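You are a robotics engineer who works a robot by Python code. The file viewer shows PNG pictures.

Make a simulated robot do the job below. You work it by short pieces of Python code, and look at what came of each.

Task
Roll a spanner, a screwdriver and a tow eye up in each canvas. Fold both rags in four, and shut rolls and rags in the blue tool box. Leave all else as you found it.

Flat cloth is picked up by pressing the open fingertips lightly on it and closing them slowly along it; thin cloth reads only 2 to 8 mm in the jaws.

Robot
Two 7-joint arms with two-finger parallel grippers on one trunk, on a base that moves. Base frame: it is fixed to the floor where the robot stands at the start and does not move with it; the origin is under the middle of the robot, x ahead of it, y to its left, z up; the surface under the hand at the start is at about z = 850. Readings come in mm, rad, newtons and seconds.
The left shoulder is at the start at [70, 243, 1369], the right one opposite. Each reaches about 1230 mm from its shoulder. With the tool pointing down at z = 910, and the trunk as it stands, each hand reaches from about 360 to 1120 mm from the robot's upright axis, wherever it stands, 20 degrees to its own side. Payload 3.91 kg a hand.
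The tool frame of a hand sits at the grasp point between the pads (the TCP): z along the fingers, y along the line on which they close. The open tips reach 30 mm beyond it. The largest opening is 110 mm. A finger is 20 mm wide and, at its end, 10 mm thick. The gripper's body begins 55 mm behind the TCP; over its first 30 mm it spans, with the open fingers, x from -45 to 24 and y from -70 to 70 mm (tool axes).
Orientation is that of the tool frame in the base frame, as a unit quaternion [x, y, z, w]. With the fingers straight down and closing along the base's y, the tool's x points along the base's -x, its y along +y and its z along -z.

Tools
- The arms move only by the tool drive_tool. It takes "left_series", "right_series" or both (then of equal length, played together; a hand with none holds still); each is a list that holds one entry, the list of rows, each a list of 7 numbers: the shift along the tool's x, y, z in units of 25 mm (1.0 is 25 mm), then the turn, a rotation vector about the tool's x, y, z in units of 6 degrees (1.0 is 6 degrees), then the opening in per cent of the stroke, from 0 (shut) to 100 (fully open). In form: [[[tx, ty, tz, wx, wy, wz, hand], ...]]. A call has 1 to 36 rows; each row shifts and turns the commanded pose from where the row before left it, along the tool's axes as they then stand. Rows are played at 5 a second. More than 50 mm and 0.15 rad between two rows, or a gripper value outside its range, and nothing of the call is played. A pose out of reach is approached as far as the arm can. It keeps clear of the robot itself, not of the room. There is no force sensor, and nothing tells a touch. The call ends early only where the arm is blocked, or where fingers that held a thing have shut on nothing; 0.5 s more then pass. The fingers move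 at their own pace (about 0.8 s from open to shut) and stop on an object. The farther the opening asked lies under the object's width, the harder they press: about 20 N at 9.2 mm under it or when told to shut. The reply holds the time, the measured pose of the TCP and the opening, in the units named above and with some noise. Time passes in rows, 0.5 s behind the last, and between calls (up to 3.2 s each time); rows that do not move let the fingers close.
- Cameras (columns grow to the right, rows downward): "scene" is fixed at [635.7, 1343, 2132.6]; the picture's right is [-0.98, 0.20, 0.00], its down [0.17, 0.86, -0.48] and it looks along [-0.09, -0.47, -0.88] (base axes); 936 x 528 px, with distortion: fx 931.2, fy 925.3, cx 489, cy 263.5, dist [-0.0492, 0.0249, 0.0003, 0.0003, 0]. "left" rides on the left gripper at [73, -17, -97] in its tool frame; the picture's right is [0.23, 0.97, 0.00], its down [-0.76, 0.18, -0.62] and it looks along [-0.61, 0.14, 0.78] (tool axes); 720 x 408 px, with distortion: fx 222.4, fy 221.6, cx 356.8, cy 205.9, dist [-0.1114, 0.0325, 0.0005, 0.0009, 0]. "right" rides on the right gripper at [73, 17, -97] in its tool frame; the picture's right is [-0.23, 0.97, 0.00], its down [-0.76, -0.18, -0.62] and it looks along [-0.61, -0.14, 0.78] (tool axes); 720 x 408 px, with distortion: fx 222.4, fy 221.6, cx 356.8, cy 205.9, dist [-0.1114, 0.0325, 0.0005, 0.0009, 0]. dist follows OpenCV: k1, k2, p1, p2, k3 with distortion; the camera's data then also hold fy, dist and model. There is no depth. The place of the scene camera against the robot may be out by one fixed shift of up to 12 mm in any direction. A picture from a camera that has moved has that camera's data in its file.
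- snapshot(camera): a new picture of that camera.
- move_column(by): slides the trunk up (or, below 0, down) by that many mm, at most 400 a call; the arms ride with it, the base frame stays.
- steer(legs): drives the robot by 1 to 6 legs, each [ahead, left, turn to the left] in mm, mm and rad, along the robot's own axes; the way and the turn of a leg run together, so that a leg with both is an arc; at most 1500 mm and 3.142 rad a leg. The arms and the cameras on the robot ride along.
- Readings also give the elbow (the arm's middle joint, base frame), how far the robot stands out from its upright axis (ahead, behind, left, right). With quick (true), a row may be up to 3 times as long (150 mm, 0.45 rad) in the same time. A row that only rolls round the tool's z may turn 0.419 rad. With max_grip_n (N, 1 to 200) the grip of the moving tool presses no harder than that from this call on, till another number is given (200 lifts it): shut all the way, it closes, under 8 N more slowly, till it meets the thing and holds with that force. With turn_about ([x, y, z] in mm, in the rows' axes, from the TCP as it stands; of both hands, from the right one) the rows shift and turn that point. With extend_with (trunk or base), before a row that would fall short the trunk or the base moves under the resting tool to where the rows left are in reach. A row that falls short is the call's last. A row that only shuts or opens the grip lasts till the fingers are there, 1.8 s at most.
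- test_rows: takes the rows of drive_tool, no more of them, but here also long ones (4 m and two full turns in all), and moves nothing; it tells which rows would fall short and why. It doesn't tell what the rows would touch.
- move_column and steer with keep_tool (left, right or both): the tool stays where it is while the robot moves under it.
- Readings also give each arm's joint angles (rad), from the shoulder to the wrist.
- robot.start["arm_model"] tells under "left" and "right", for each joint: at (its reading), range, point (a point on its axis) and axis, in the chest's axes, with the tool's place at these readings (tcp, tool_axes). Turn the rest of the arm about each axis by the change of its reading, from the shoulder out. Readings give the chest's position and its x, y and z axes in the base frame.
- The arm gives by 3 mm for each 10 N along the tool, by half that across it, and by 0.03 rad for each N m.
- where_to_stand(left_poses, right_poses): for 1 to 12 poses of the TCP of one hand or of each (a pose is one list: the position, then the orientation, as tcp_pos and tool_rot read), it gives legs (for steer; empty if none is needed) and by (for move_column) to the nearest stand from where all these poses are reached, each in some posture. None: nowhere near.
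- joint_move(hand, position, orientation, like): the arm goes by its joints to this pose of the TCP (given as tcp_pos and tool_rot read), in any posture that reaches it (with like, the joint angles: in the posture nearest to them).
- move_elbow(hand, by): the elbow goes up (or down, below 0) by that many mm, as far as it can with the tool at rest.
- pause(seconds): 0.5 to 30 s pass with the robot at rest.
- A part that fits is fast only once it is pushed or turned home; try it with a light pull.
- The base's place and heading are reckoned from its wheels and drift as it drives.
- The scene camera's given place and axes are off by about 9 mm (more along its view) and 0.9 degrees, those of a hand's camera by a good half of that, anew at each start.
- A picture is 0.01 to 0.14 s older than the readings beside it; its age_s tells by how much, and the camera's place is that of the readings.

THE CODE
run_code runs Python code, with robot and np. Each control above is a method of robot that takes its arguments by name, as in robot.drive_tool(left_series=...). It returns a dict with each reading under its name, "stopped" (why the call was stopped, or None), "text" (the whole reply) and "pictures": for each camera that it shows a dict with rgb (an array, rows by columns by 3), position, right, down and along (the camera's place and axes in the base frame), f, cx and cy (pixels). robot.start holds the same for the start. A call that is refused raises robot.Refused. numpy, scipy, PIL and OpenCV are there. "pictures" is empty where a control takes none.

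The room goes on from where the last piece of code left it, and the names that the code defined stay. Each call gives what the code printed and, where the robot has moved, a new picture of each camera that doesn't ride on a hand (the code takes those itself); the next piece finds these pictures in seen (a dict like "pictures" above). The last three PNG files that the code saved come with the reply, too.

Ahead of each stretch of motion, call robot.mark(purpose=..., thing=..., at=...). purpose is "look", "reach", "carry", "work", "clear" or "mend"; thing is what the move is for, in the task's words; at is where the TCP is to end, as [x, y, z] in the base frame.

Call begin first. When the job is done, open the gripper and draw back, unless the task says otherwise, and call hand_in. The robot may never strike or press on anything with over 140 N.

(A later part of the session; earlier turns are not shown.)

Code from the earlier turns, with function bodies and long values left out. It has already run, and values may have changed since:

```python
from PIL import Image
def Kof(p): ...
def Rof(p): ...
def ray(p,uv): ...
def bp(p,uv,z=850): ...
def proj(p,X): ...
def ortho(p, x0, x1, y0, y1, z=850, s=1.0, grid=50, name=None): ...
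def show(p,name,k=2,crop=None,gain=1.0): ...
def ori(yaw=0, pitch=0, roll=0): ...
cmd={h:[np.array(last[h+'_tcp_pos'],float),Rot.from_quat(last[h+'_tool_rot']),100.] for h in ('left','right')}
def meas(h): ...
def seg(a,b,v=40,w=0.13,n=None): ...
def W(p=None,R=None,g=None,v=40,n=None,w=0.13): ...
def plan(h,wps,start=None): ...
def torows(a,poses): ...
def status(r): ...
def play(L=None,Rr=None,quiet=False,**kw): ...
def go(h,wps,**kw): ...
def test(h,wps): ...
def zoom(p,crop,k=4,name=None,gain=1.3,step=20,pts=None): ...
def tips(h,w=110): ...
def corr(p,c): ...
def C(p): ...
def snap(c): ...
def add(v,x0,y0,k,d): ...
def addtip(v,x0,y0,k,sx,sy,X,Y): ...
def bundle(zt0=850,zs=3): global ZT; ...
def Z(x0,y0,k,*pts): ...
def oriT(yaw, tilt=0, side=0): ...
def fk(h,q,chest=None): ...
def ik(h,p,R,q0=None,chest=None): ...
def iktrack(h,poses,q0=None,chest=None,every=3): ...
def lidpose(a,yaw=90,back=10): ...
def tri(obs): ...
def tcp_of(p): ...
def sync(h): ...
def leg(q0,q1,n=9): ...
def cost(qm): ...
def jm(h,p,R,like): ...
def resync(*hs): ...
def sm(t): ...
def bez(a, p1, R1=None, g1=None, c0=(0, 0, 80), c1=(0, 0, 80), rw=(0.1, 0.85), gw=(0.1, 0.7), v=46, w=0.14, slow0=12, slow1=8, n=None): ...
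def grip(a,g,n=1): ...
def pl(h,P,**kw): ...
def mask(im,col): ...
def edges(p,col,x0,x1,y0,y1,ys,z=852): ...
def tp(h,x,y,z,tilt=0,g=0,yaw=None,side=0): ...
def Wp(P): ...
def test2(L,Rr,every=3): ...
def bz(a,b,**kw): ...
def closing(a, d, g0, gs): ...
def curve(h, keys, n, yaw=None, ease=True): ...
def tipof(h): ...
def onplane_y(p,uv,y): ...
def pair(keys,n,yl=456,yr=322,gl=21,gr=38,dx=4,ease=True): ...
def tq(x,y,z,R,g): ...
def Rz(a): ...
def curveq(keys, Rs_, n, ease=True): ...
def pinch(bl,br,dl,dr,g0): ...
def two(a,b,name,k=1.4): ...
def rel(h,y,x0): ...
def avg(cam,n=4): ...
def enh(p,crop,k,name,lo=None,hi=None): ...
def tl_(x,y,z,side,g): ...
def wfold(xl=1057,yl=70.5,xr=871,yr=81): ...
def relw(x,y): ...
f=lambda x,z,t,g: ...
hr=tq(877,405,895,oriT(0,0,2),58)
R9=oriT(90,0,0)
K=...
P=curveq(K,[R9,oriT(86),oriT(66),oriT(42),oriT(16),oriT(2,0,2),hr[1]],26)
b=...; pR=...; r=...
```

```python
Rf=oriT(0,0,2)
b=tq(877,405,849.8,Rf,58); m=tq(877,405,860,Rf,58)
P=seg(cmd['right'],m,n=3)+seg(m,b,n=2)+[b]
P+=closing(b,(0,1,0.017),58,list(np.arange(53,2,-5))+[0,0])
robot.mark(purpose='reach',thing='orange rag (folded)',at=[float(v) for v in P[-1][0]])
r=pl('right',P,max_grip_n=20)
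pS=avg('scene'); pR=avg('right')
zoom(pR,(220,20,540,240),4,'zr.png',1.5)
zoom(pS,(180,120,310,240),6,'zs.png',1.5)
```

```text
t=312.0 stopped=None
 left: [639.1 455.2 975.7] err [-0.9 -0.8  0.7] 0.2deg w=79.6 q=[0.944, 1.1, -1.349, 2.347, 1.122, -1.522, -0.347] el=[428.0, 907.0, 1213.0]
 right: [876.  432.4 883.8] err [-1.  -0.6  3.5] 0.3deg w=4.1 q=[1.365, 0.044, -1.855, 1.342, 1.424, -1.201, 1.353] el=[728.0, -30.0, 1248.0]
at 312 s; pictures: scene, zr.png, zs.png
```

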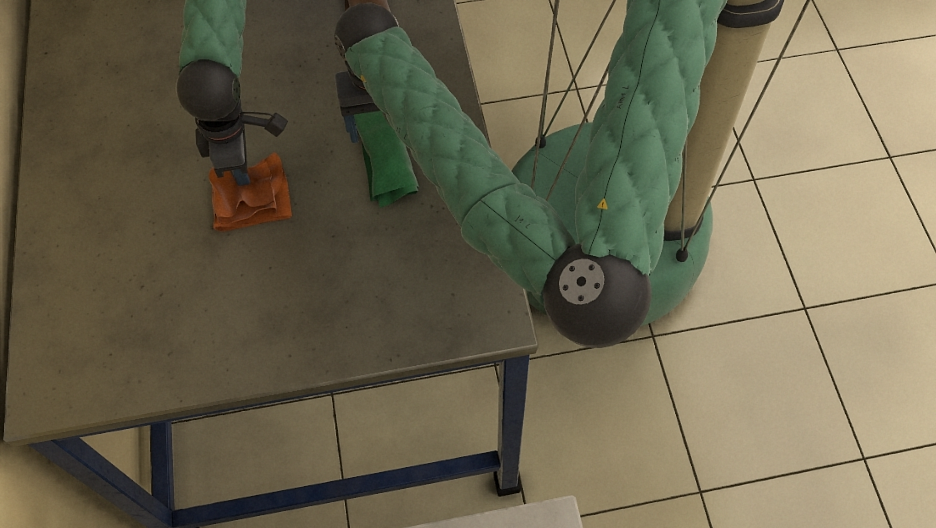

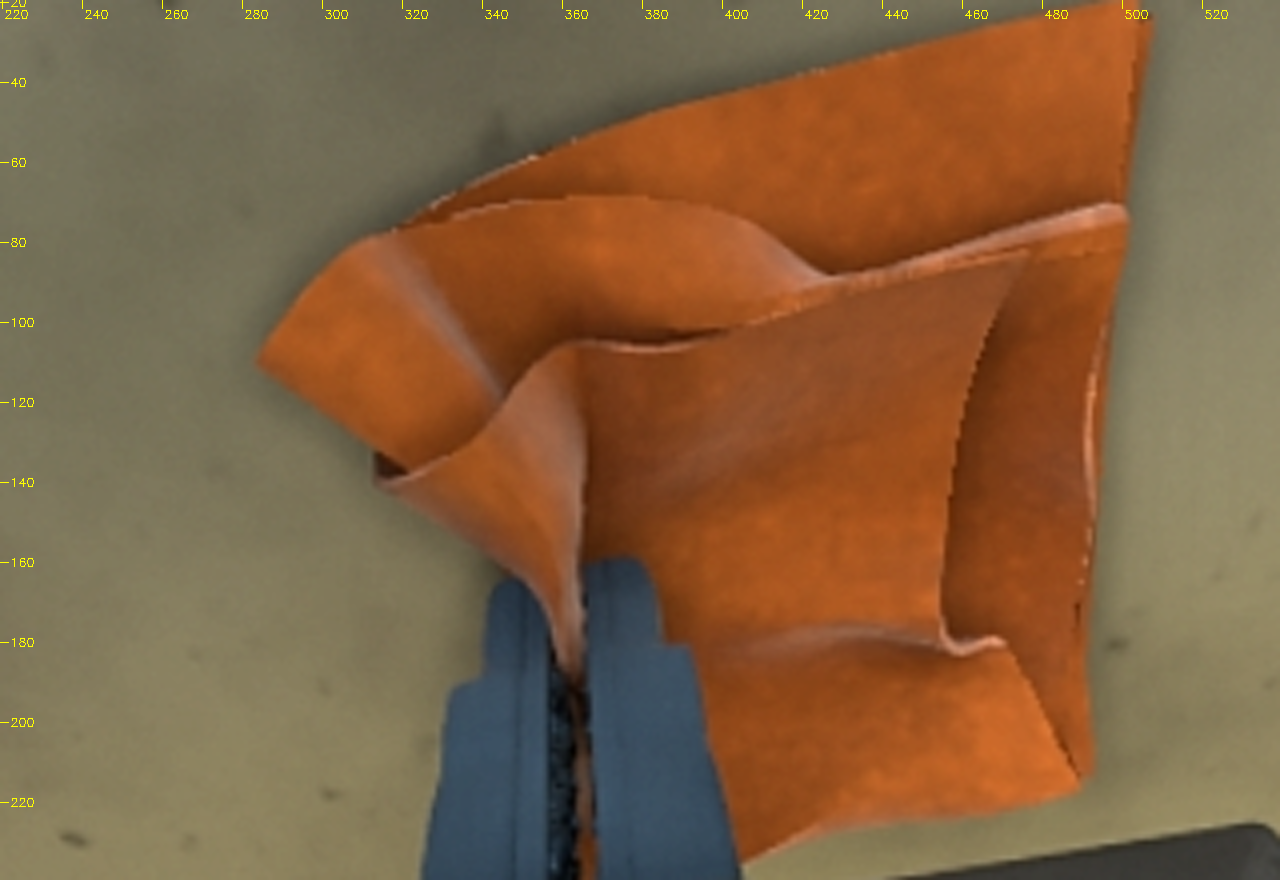

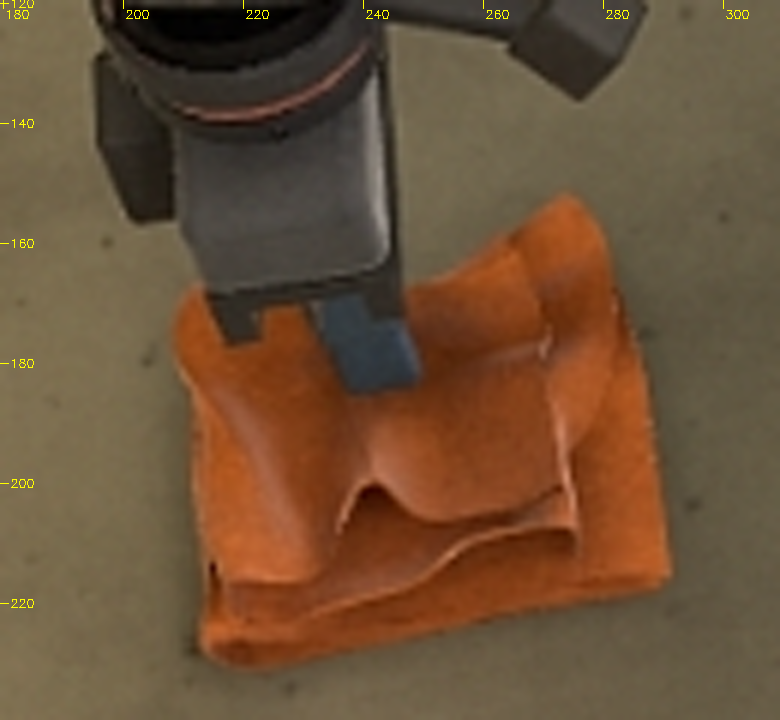

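```python
t0=tipof('right')
K=[(t0[0],t0[1],t0[2],0,0,0,2),(876,434,885,0,0,0,1),(870,424,935,0,0,0,0),(856,392,985,0,0,0,0)]
P=curve('right',K,8)
robot.mark(purpose='carry',thing='orange rag (folded)',at=[776,-480,896])
r=pl('right',P)
pS=avg('scene'); pR=avg('right'); pL=avg('left')
zoom(pR,(220,20,540,240),4,'zr.png',1.5)
zoom(pS,(170,70,310,200),6,'zs.png',1.5)
zoom(pL,(480,60,720,330),4,'zl.png',1.8)
```

```text
t=314.1 stopped=None
 left: [639.2 455.3 975.9] err [-0.8 -0.7  0.9] 0.2deg w=79.6 q=[0.944, 1.1, -1.349, 2.347, 1.122, -1.522, -0.349] el=[428.0, 908.0, 1212.0]
 right: [ 855.7  391.2 1016.3] err [-0.3 -0.8  1.3] 0.3deg w=3.8 q=[1.517, 0.152, -1.794, 1.564, 1.511, -1.337, 1.424] el=[739.0, -88.0, 1331.0]
at 315 s; pictures: scene, zr.png, zs.png, zl.png
```

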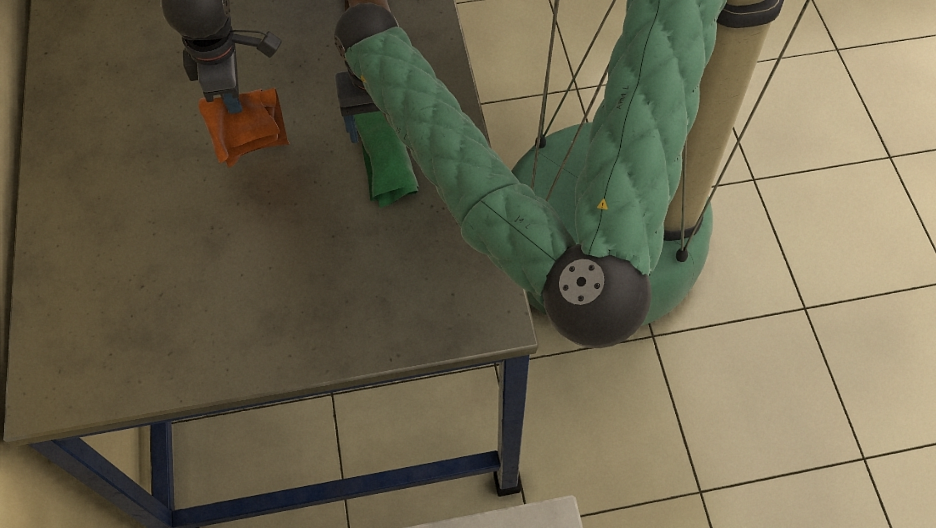

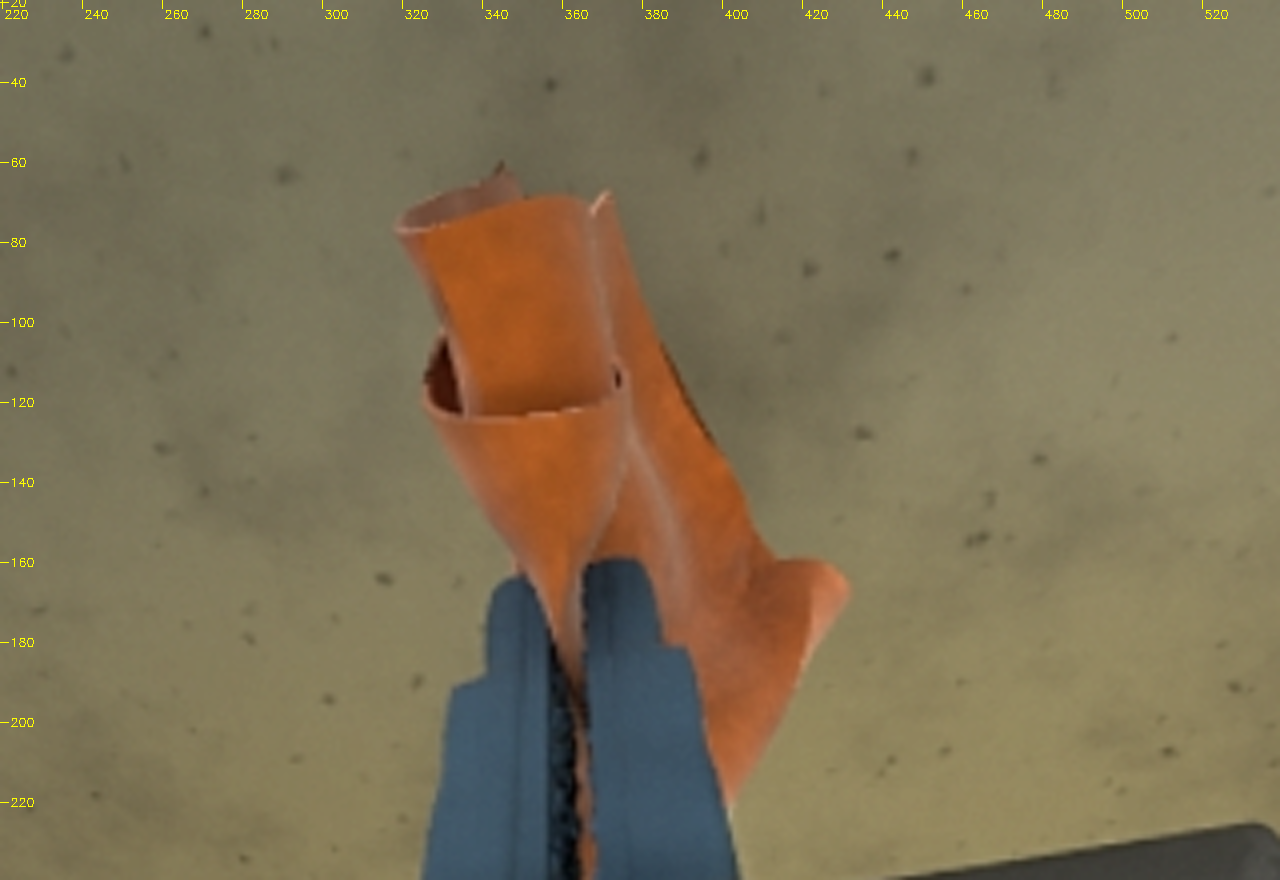

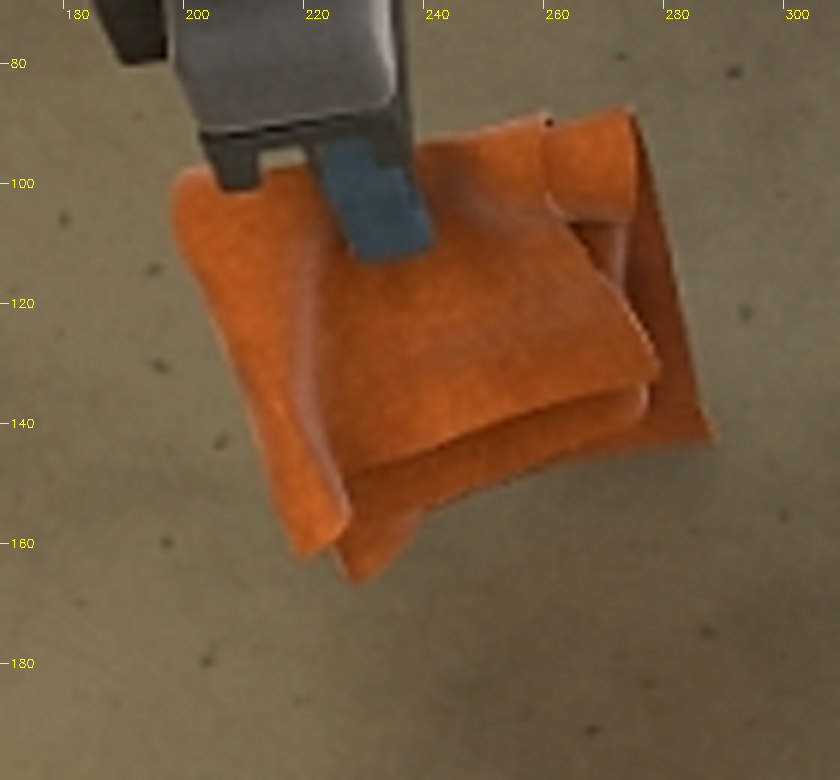

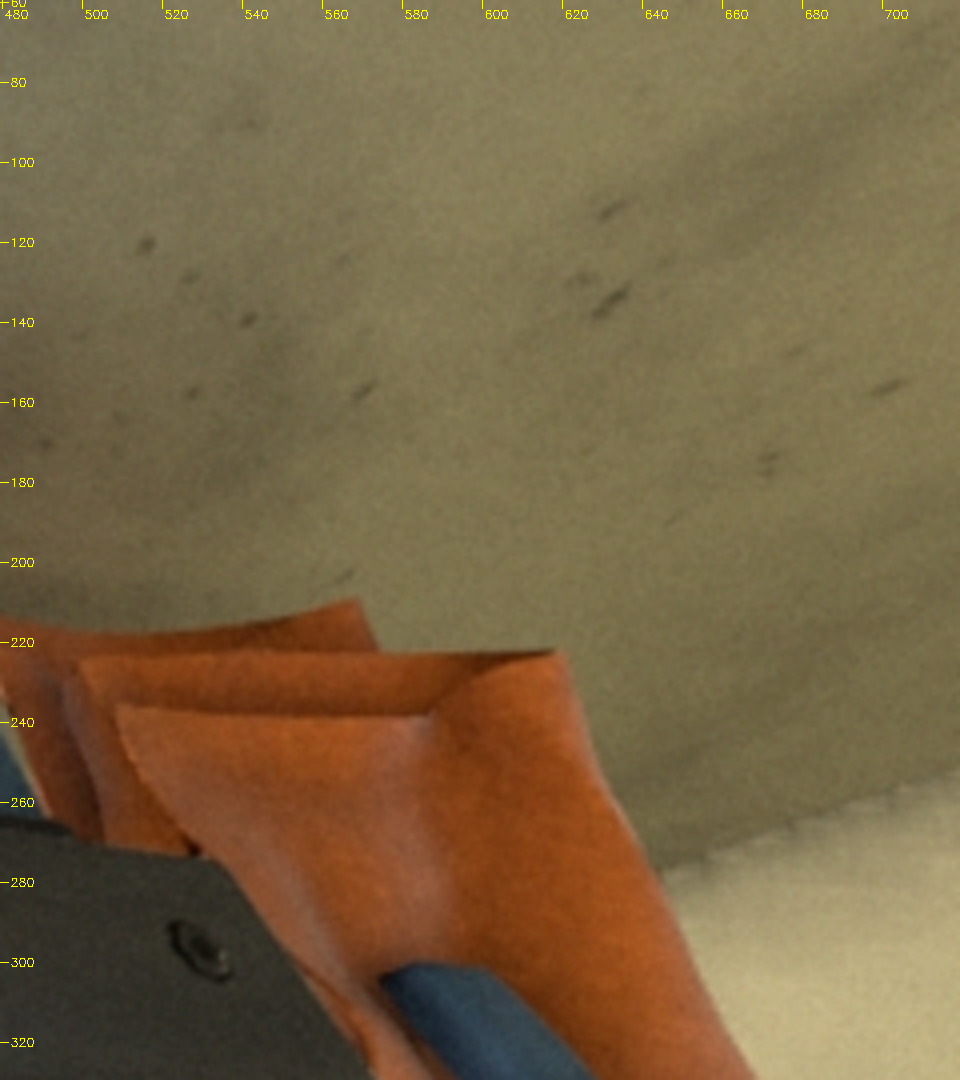

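```python
print(tri([(pS,(229,166.5)),(pL,(569,209))]))
t0=tipof('right')
K=[(t0[0],t0[1],t0[2],0),(812,250,1066,0),(755,30,1104,0),(752,-150,1104,0),(768,-300,1050,0),(776,-380,988,0),(776,-408,957,0),(776,-436,926,0),(776,-462,896,0)]
R_=oriT(0)
P=curveq(K,[R_]*len(K),30)
print(np.round([np.linalg.norm(a[0]-b[0]) for a,b in zip([cmd['right']]+P,P)]))
r=robot.test_rows(right_series=[torows(cmd['right'],P)]); print(r['text'])
if 'every row' in r['text']:
    r=pl('right',P)
    pR=avg('right')
    show(pR,'r.png',2,gain=1.7)
    b=ortho(pR,600,880,-620,-340,z=859,s=3,grid=20)
    Image.fromarray(np.clip(b*1.7,0,255).astype(np.uint8)).save('o.png')
```

```text
(array([890.2, 433.1, 892.1]), [array([0.3, 0.9]), array([-0.1,  1.4])])
[22. 24. 27. 29. 32. 34. 37. 40. 42. 44. 44. 44. 43. 42. 42. 41. 41. 41. 40. 38. 36. 32. 28. 23. 20. 19. 19. 17. 15. 14.]
every row is in reach
t=322.2 stopped=None
 left: [639.2 453.2 976.2] err [-0.8 -2.8  1.2] 0.3deg w=79.6 q=[0.948, 1.105, -1.353, 2.34, 1.127, -1.513, -0.358] el=[427.0, 909.0, 1214.0]
 right: [ 775.5 -462.6  926.1] err [-0.5 -0.6  0.1] 0.3deg w=3.8 q=[1.506, 1.388, -1.97, 1.691, 1.494, -1.105, 0.323] el=[332.0, -568.0, 1345.0]
at 322 s; pictures: scene, r.png, o.png
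```

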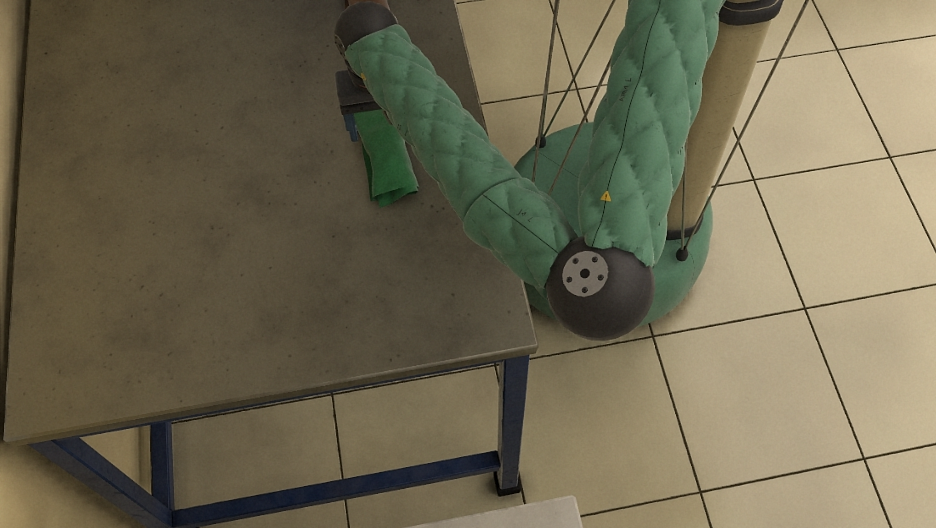

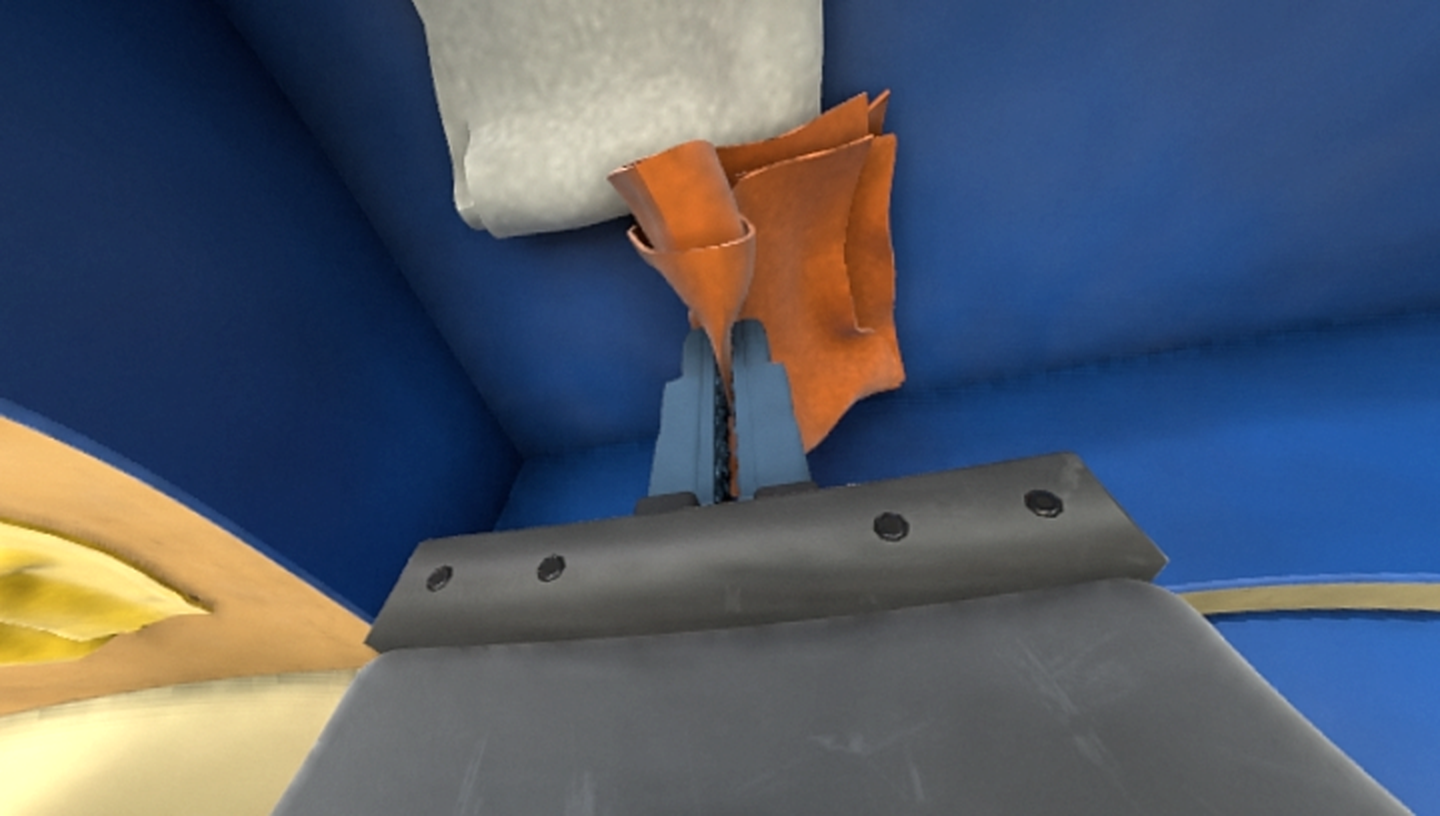

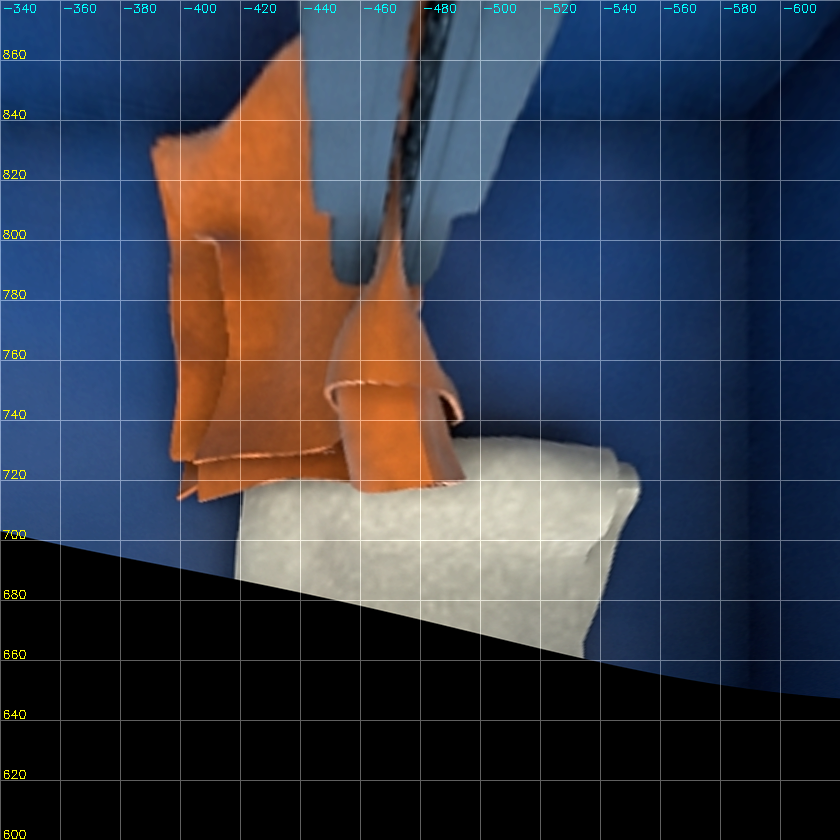

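```python
f=lambda y,z,g: tq(776,y,z,oriT(0),g)
P=[f(-468,886,0),f(-472,876,0),f(-474,869,0),f(-474,867,0)]
P+=[f(-474-(g-4)/2,867,g) for g in (14,26,38,50,58)]
P+=curveq([(776,-501,867,58),(775,-503,892,58),(768,-490,935,58)],[oriT(0)]*3,5)
robot.mark(purpose='carry',thing='orange rag (folded)',at=[float(v) for v in P[3][0]])
r=pl('right',P[:4],quiet=True)
robot.mark(purpose='clear',thing='orange rag (folded)',at=[float(v) for v in P[-1][0]])
r=pl('right',P[4:])
pR=avg('right',8)
show(pR,'r.png',2,gain=1.7)
b=ortho(pR,600,880,-620,-340,z=862,s=3,grid=20)
Image.fromarray(np.clip(b*1.7,0,255).astype(np.uint8)).save('o.png')
```

```text
t=325.7 stopped=None
 left: [639.  453.3 976.2] err [-1.  -2.7  1.2] 0.3deg w=79.6 q=[0.948, 1.105, -1.353, 2.34, 1.127, -1.513, -0.358] el=[427.0, 909.0, 1214.0]
 right: [ 767.8 -491.3  965.7] err [-0.2 -1.3  0.7] 0.4deg w=58.1 q=[1.504, 1.442, -1.89, 1.691, 1.515, -1.182, 0.26] el=[304.0, -575.0, 1350.0]
at 326 s; pictures: scene, r.png, o.png
```

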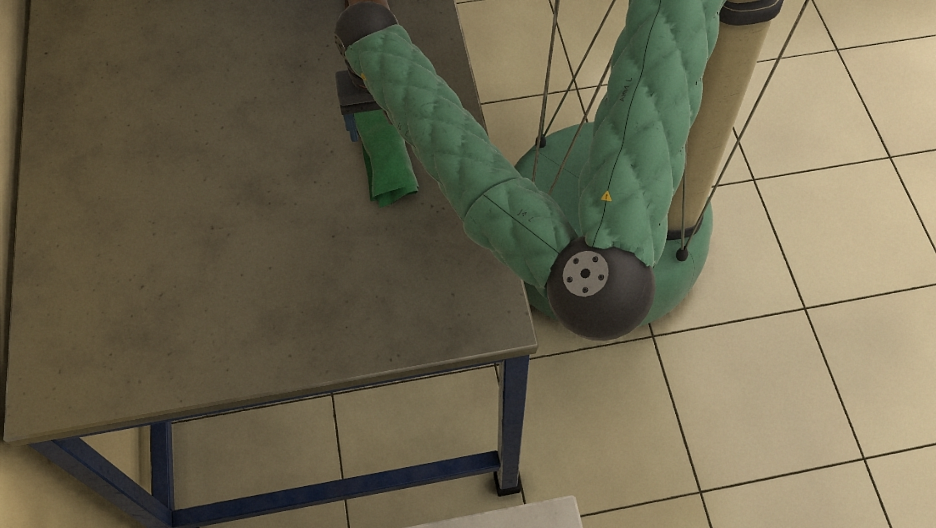

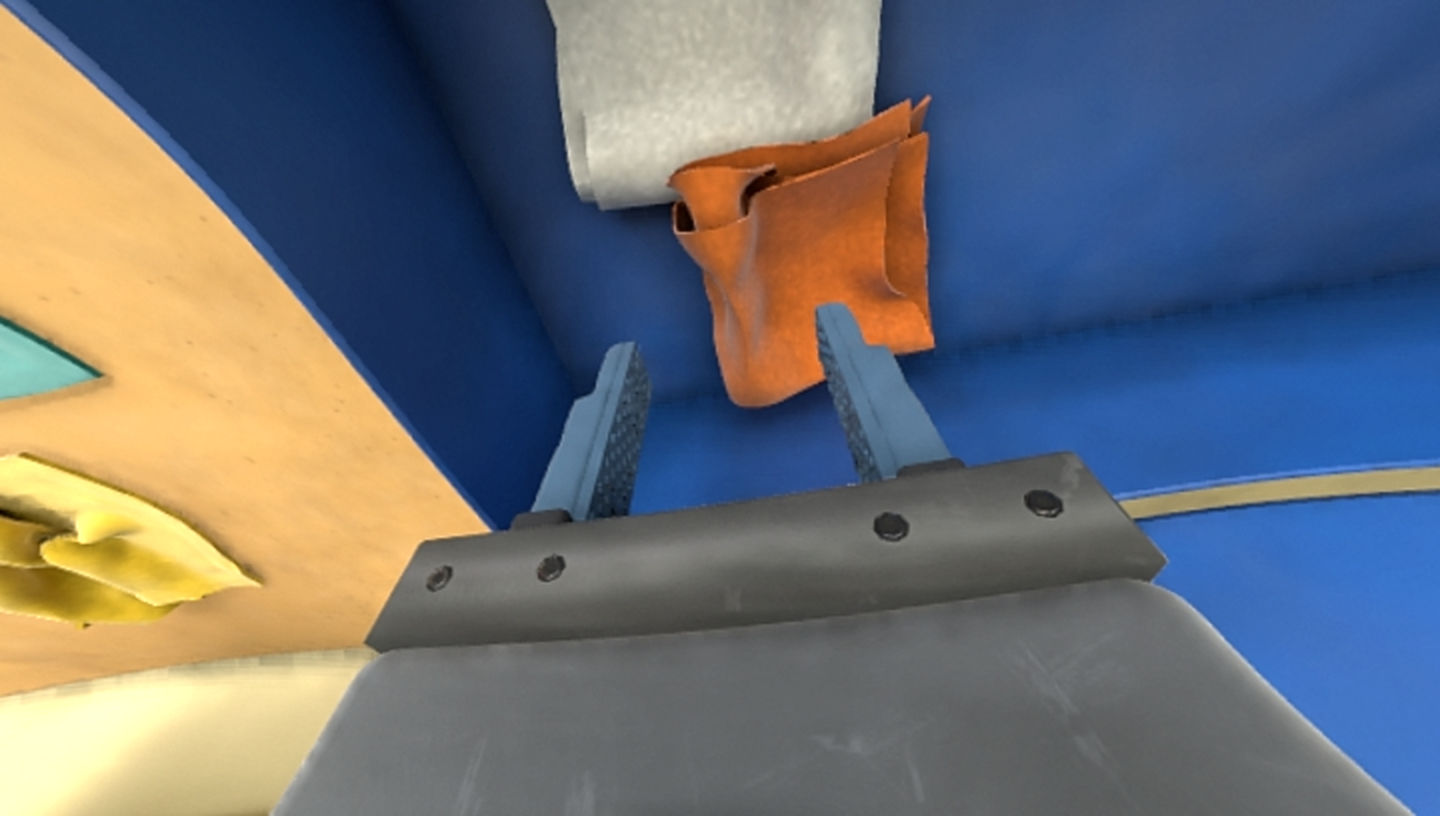

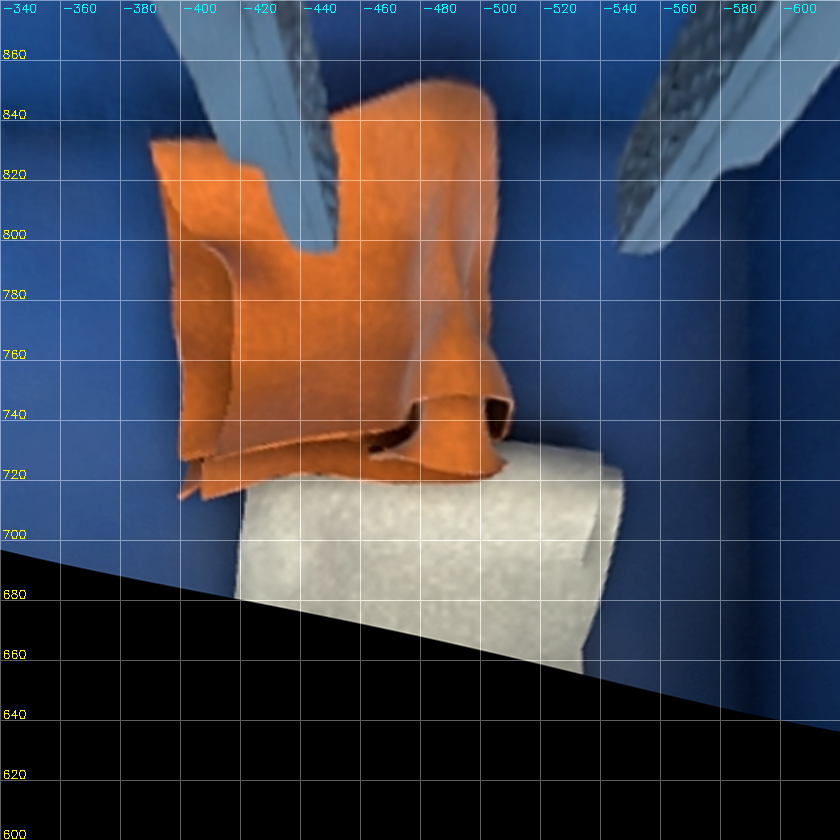

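```python
K=[(768,-490,935,0,58,0,0),(771,-462,912,0,10,0,-3),(772,-452,880,0,0,0,-6),(772,-470,869,0,0,0,-8),(772,-496,868,0,0,0,-8),(772,-519,869,0,0,0,-9),(771,-521,895,0,4,0,-8),(764,-497,945,0,20,0,-4)]
P=curve('right',K,18,ease=False)
print(min(p[0][1] for p in P),min((p[0]+p[1].apply([0,0,30]))[2] for p in P))
robot.mark(purpose='work',thing='orange rag (smooth the fold)',at=[772,-515,899])
r=pl('right',P)
pR=avg('right',8)
show(pR,'r.png',2,gain=1.7)
b=ortho(pR,600,880,-620,-340,z=862,s=3,grid=20)
Image.fromarray(np.clip(b*1.7,0,255).astype(np.uint8)).save('o.png')
```

```text
-518.7885014500916 867.022939806863
t=329.9 stopped=None
 left: [639.5 453.1 976.1] err [-0.5 -2.9  1.1] 0.3deg w=79.6 q=[0.948, 1.105, -1.353, 2.339, 1.127, -1.513, -0.358] el=[427.0, 909.0, 1214.0]
 right: [ 764.1 -495.7  975.7] err [ 0.1 -0.8  0.8] 0.4deg w=20.0 q=[1.541, 1.454, -1.915, 1.723, 1.433, -1.213, 0.309] el=[299.0, -576.0, 1353.0]
at 330 s; pictures: scene, r.png, o.png
```

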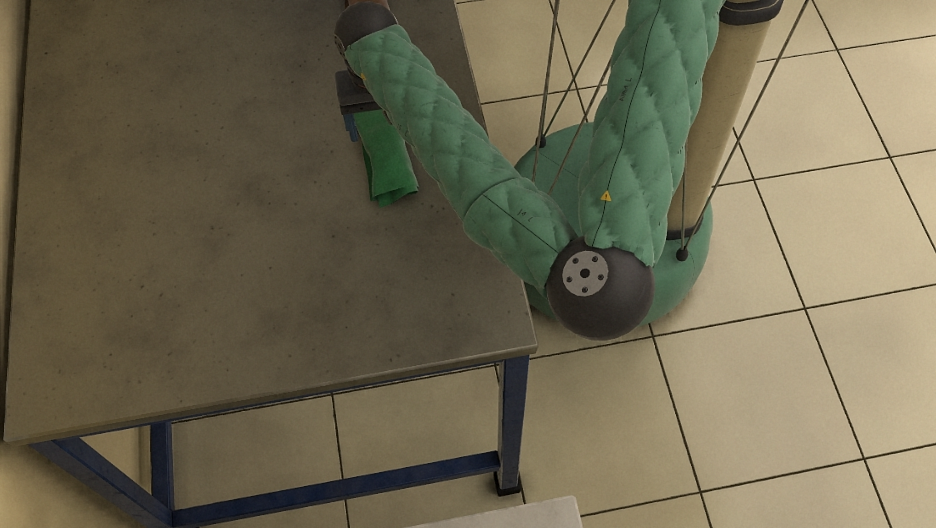

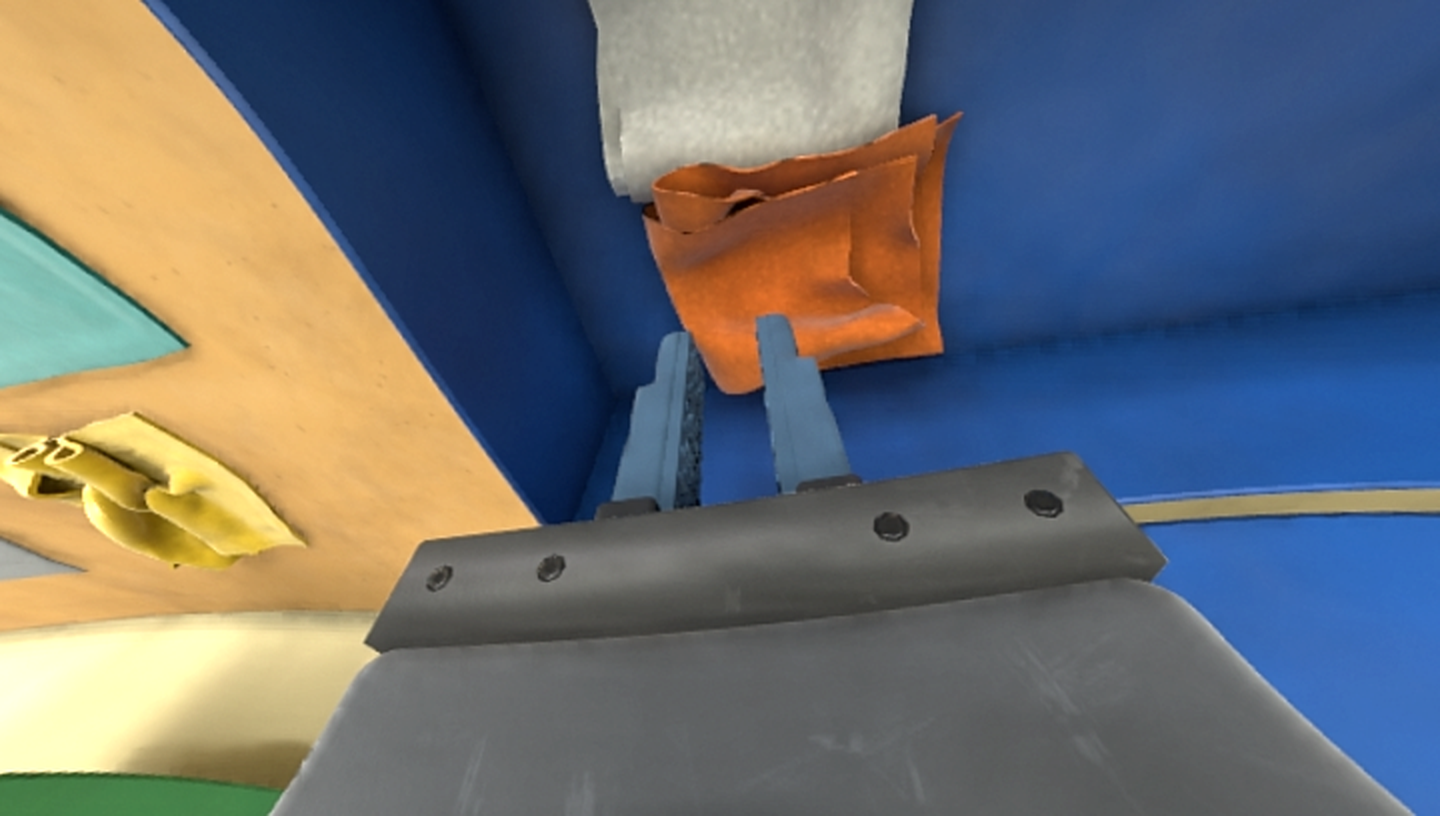

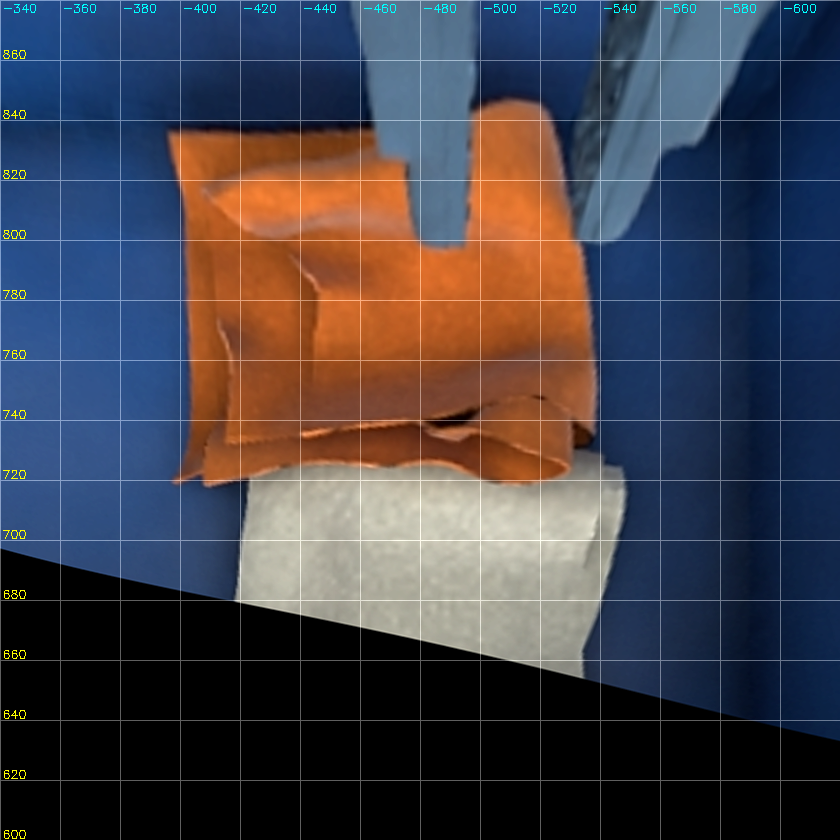

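```python
Rm=oriT(0,0,-1)
b=tq(766,-443.5,858,Rm,45); m=tq(766,-443.5,864,Rm,45)
P=bz(cmd['right'],m,c0=(0,25,0),c1=(0,0,45),gw=(0,0.6),slow1=6)+seg(m,b,n=2)+[b]
robot.mark(purpose='mend',thing='orange rag (top layer)',at=[float(v) for v in b[0]])
r=pl('right',P)
pR=avg('right',6)
zoom(pR,(200,20,520,260),4,'zr.png',1.7)
```

```text
t=331.6 stopped=None
 left: [639.2 453.2 976.2] err [-0.8 -2.8  1.2] 0.3deg w=79.6 q=[0.946, 1.105, -1.354, 2.34, 1.126, -1.511, -0.358] el=[426.0, 909.0, 1215.0]
 right: [ 765.8 -443.3  889.2] err [-0.2 -0.3  1.2] 0.3deg w=44.8 q=[1.449, 1.36, -1.981, 1.707, 1.436, -1.052, 0.393] el=[345.0, -565.0, 1337.0]
at 332 s; pictures: scene, zr.png
```

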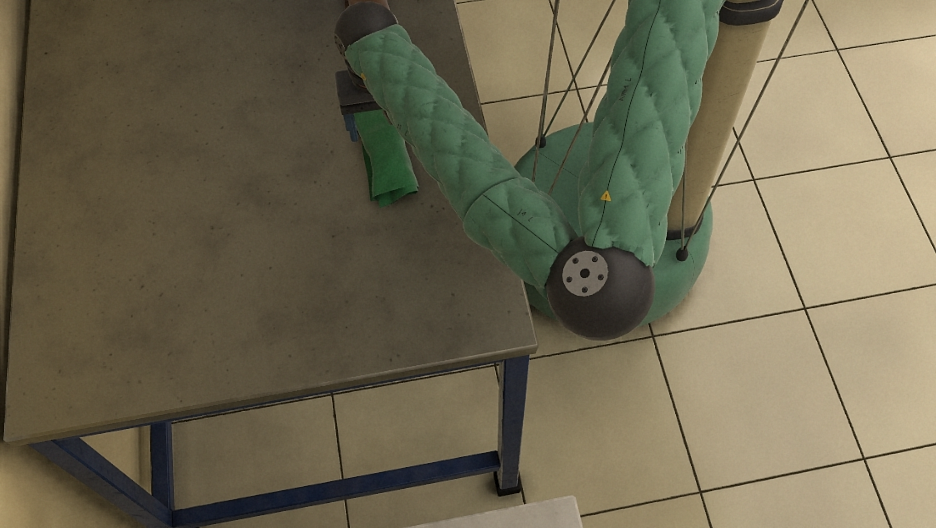

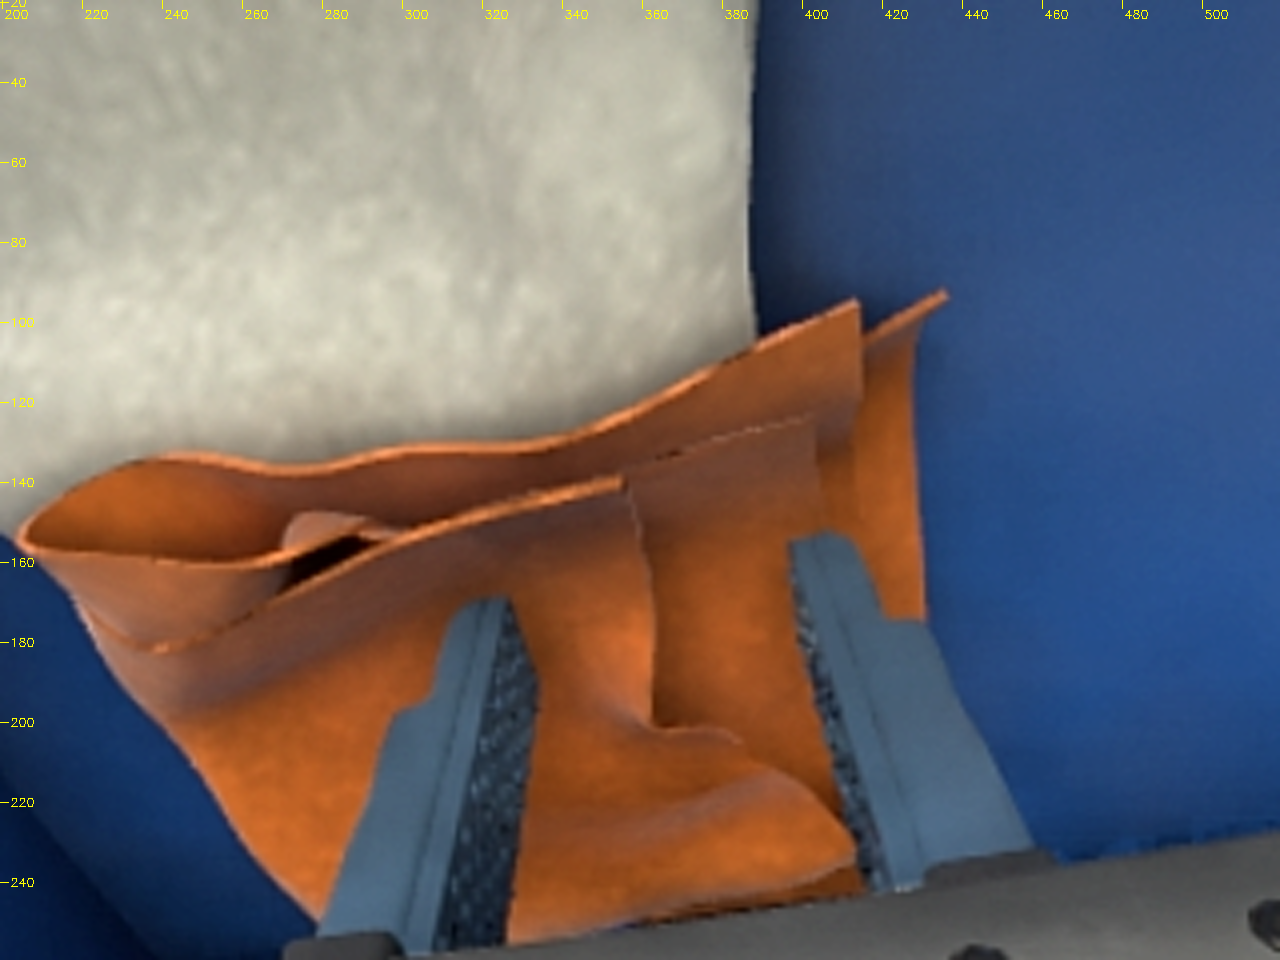

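```python
P=closing(b,(0,1,0),45,[40,35,30,25,20,16,16])
e=P[-1]
P+=[[e[0]+[0,0,dz],e[1],e[2]] for dz in (5,16,36,62)]
robot.mark(purpose='mend',thing='orange rag (top layer)',at=[float(v) for v in e[0]])
r=pl('right',P)
pR=avg('right',8)
zoom(pR,(200,20,520,260),4,'zr.png',1.7)
o=ortho(pR,660,880,-580,-360,z=864,s=3.5,grid=20)
Image.fromarray(np.clip(o*1.7,0,255).astype(np.uint8)).save('o.png')
```

```text
t=334.5 stopped=None
 left: [639.3 453.2 976.1] err [-0.7 -2.8  1.1] 0.3deg w=79.6 q=[0.946, 1.103, -1.354, 2.339, 1.126, -1.511, -0.358] el=[427.0, 909.0, 1215.0]
 right: [ 766.1 -429.   950.4] err [ 0.1 -0.5  0.4] 0.3deg w=15.5 q=[1.492, 1.403, -1.911, 1.782, 1.445, -1.168, 0.408] el=[324.0, -570.0, 1347.0]
at 334 s; pictures: scene, zr.png, o.png
```

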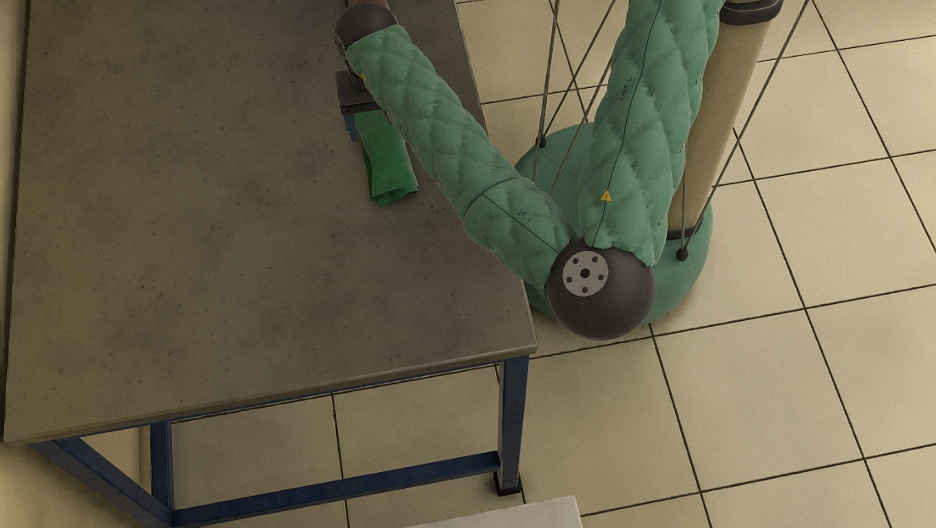

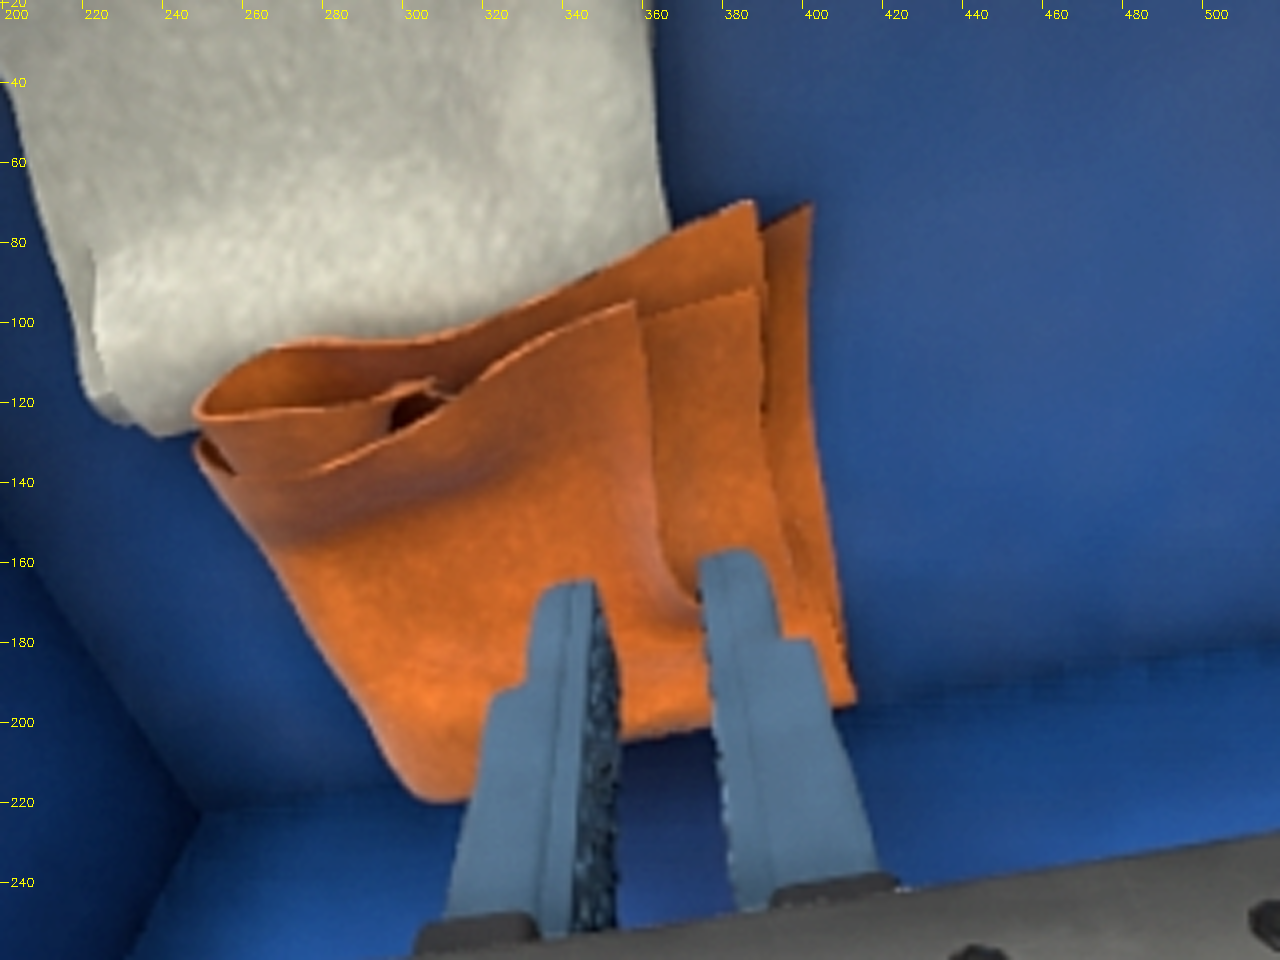

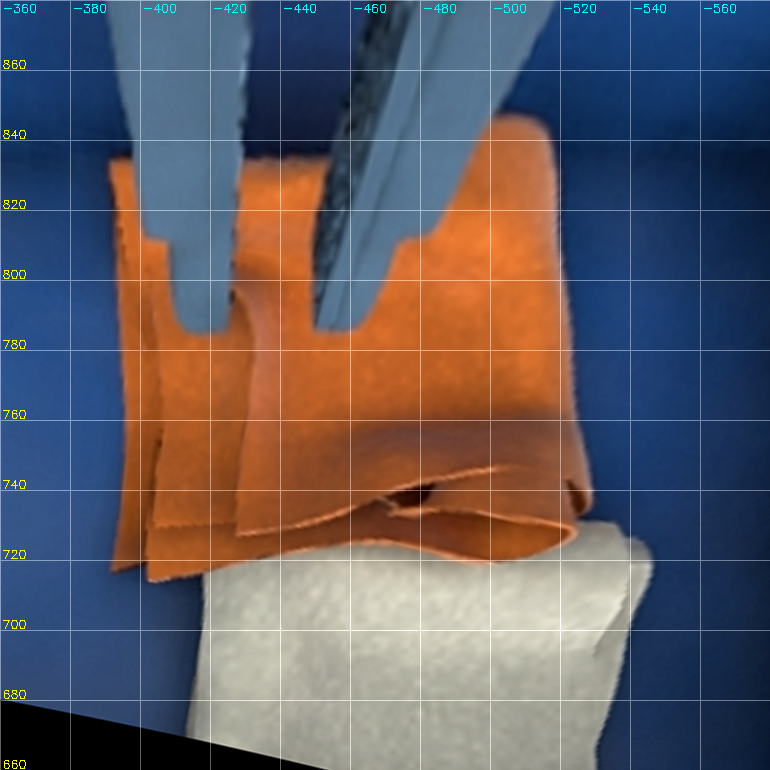

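```python
t0=tipof('right')
hr=tp('right',641,322,935,0,92)
K=[(t0[0],t0[1],t0[2],16),(748,-350,990,30),(712,-170,1022,55),(682,30,1018,80),(652,230,985,92),(641,322,935,92)]
P=curveq(K,[cmd['right'][1],oriT(8),oriT(34),oriT(62),oriT(86),hr[1]],23)
print(max(np.linalg.norm(a[0]-b[0]) for a,b in zip([cmd['right']]+P,P)))
PL=[cmd['left']]*(len(P)-2)+seg(cmd['left'],tp('left',638,456,935,0,80),n=2)
if test2(PL,P,2):
    robot.mark(purpose='reach',thing='green roll',at=[float(v) for v in hr[0]])
    r=play(PL,P)
    pS=avg('scene'); pL=avg('left'); pR=avg('right')
    two(pL,pR,'h.png',1.6)
    a=ortho(pL,560,730,230,570,z=870,s=2.2,grid=20)
    b=ortho(pR,560,730,230,570,z=870,s=2.2,grid=20)
    Image.fromarray(np.clip(np.vstack([a,b])*1.6,0,255).astype(np.uint8)).save('o.png')
```

```text
45.426116454468655
every row is in reach
t=340.2 stopped=None
 left: [637.2 456.4 965.9] err [-0.8  0.4  0.9] 0.2deg w=79.6 q=[0.934, 1.101, -1.36, 2.34, 1.107, -1.508, -0.353] el=[426.0, 908.0, 1210.0]
 right: [641.  320.6 965.3] err [ 0.  -1.4  0.3] 0.3deg w=92.2 q=[1.459, 0.276, -1.897, 2.063, 1.292, -1.309, 0.278] el=[726.0, -156.0, 1297.0]
at 340 s; pictures: scene, h.png, o.png
```

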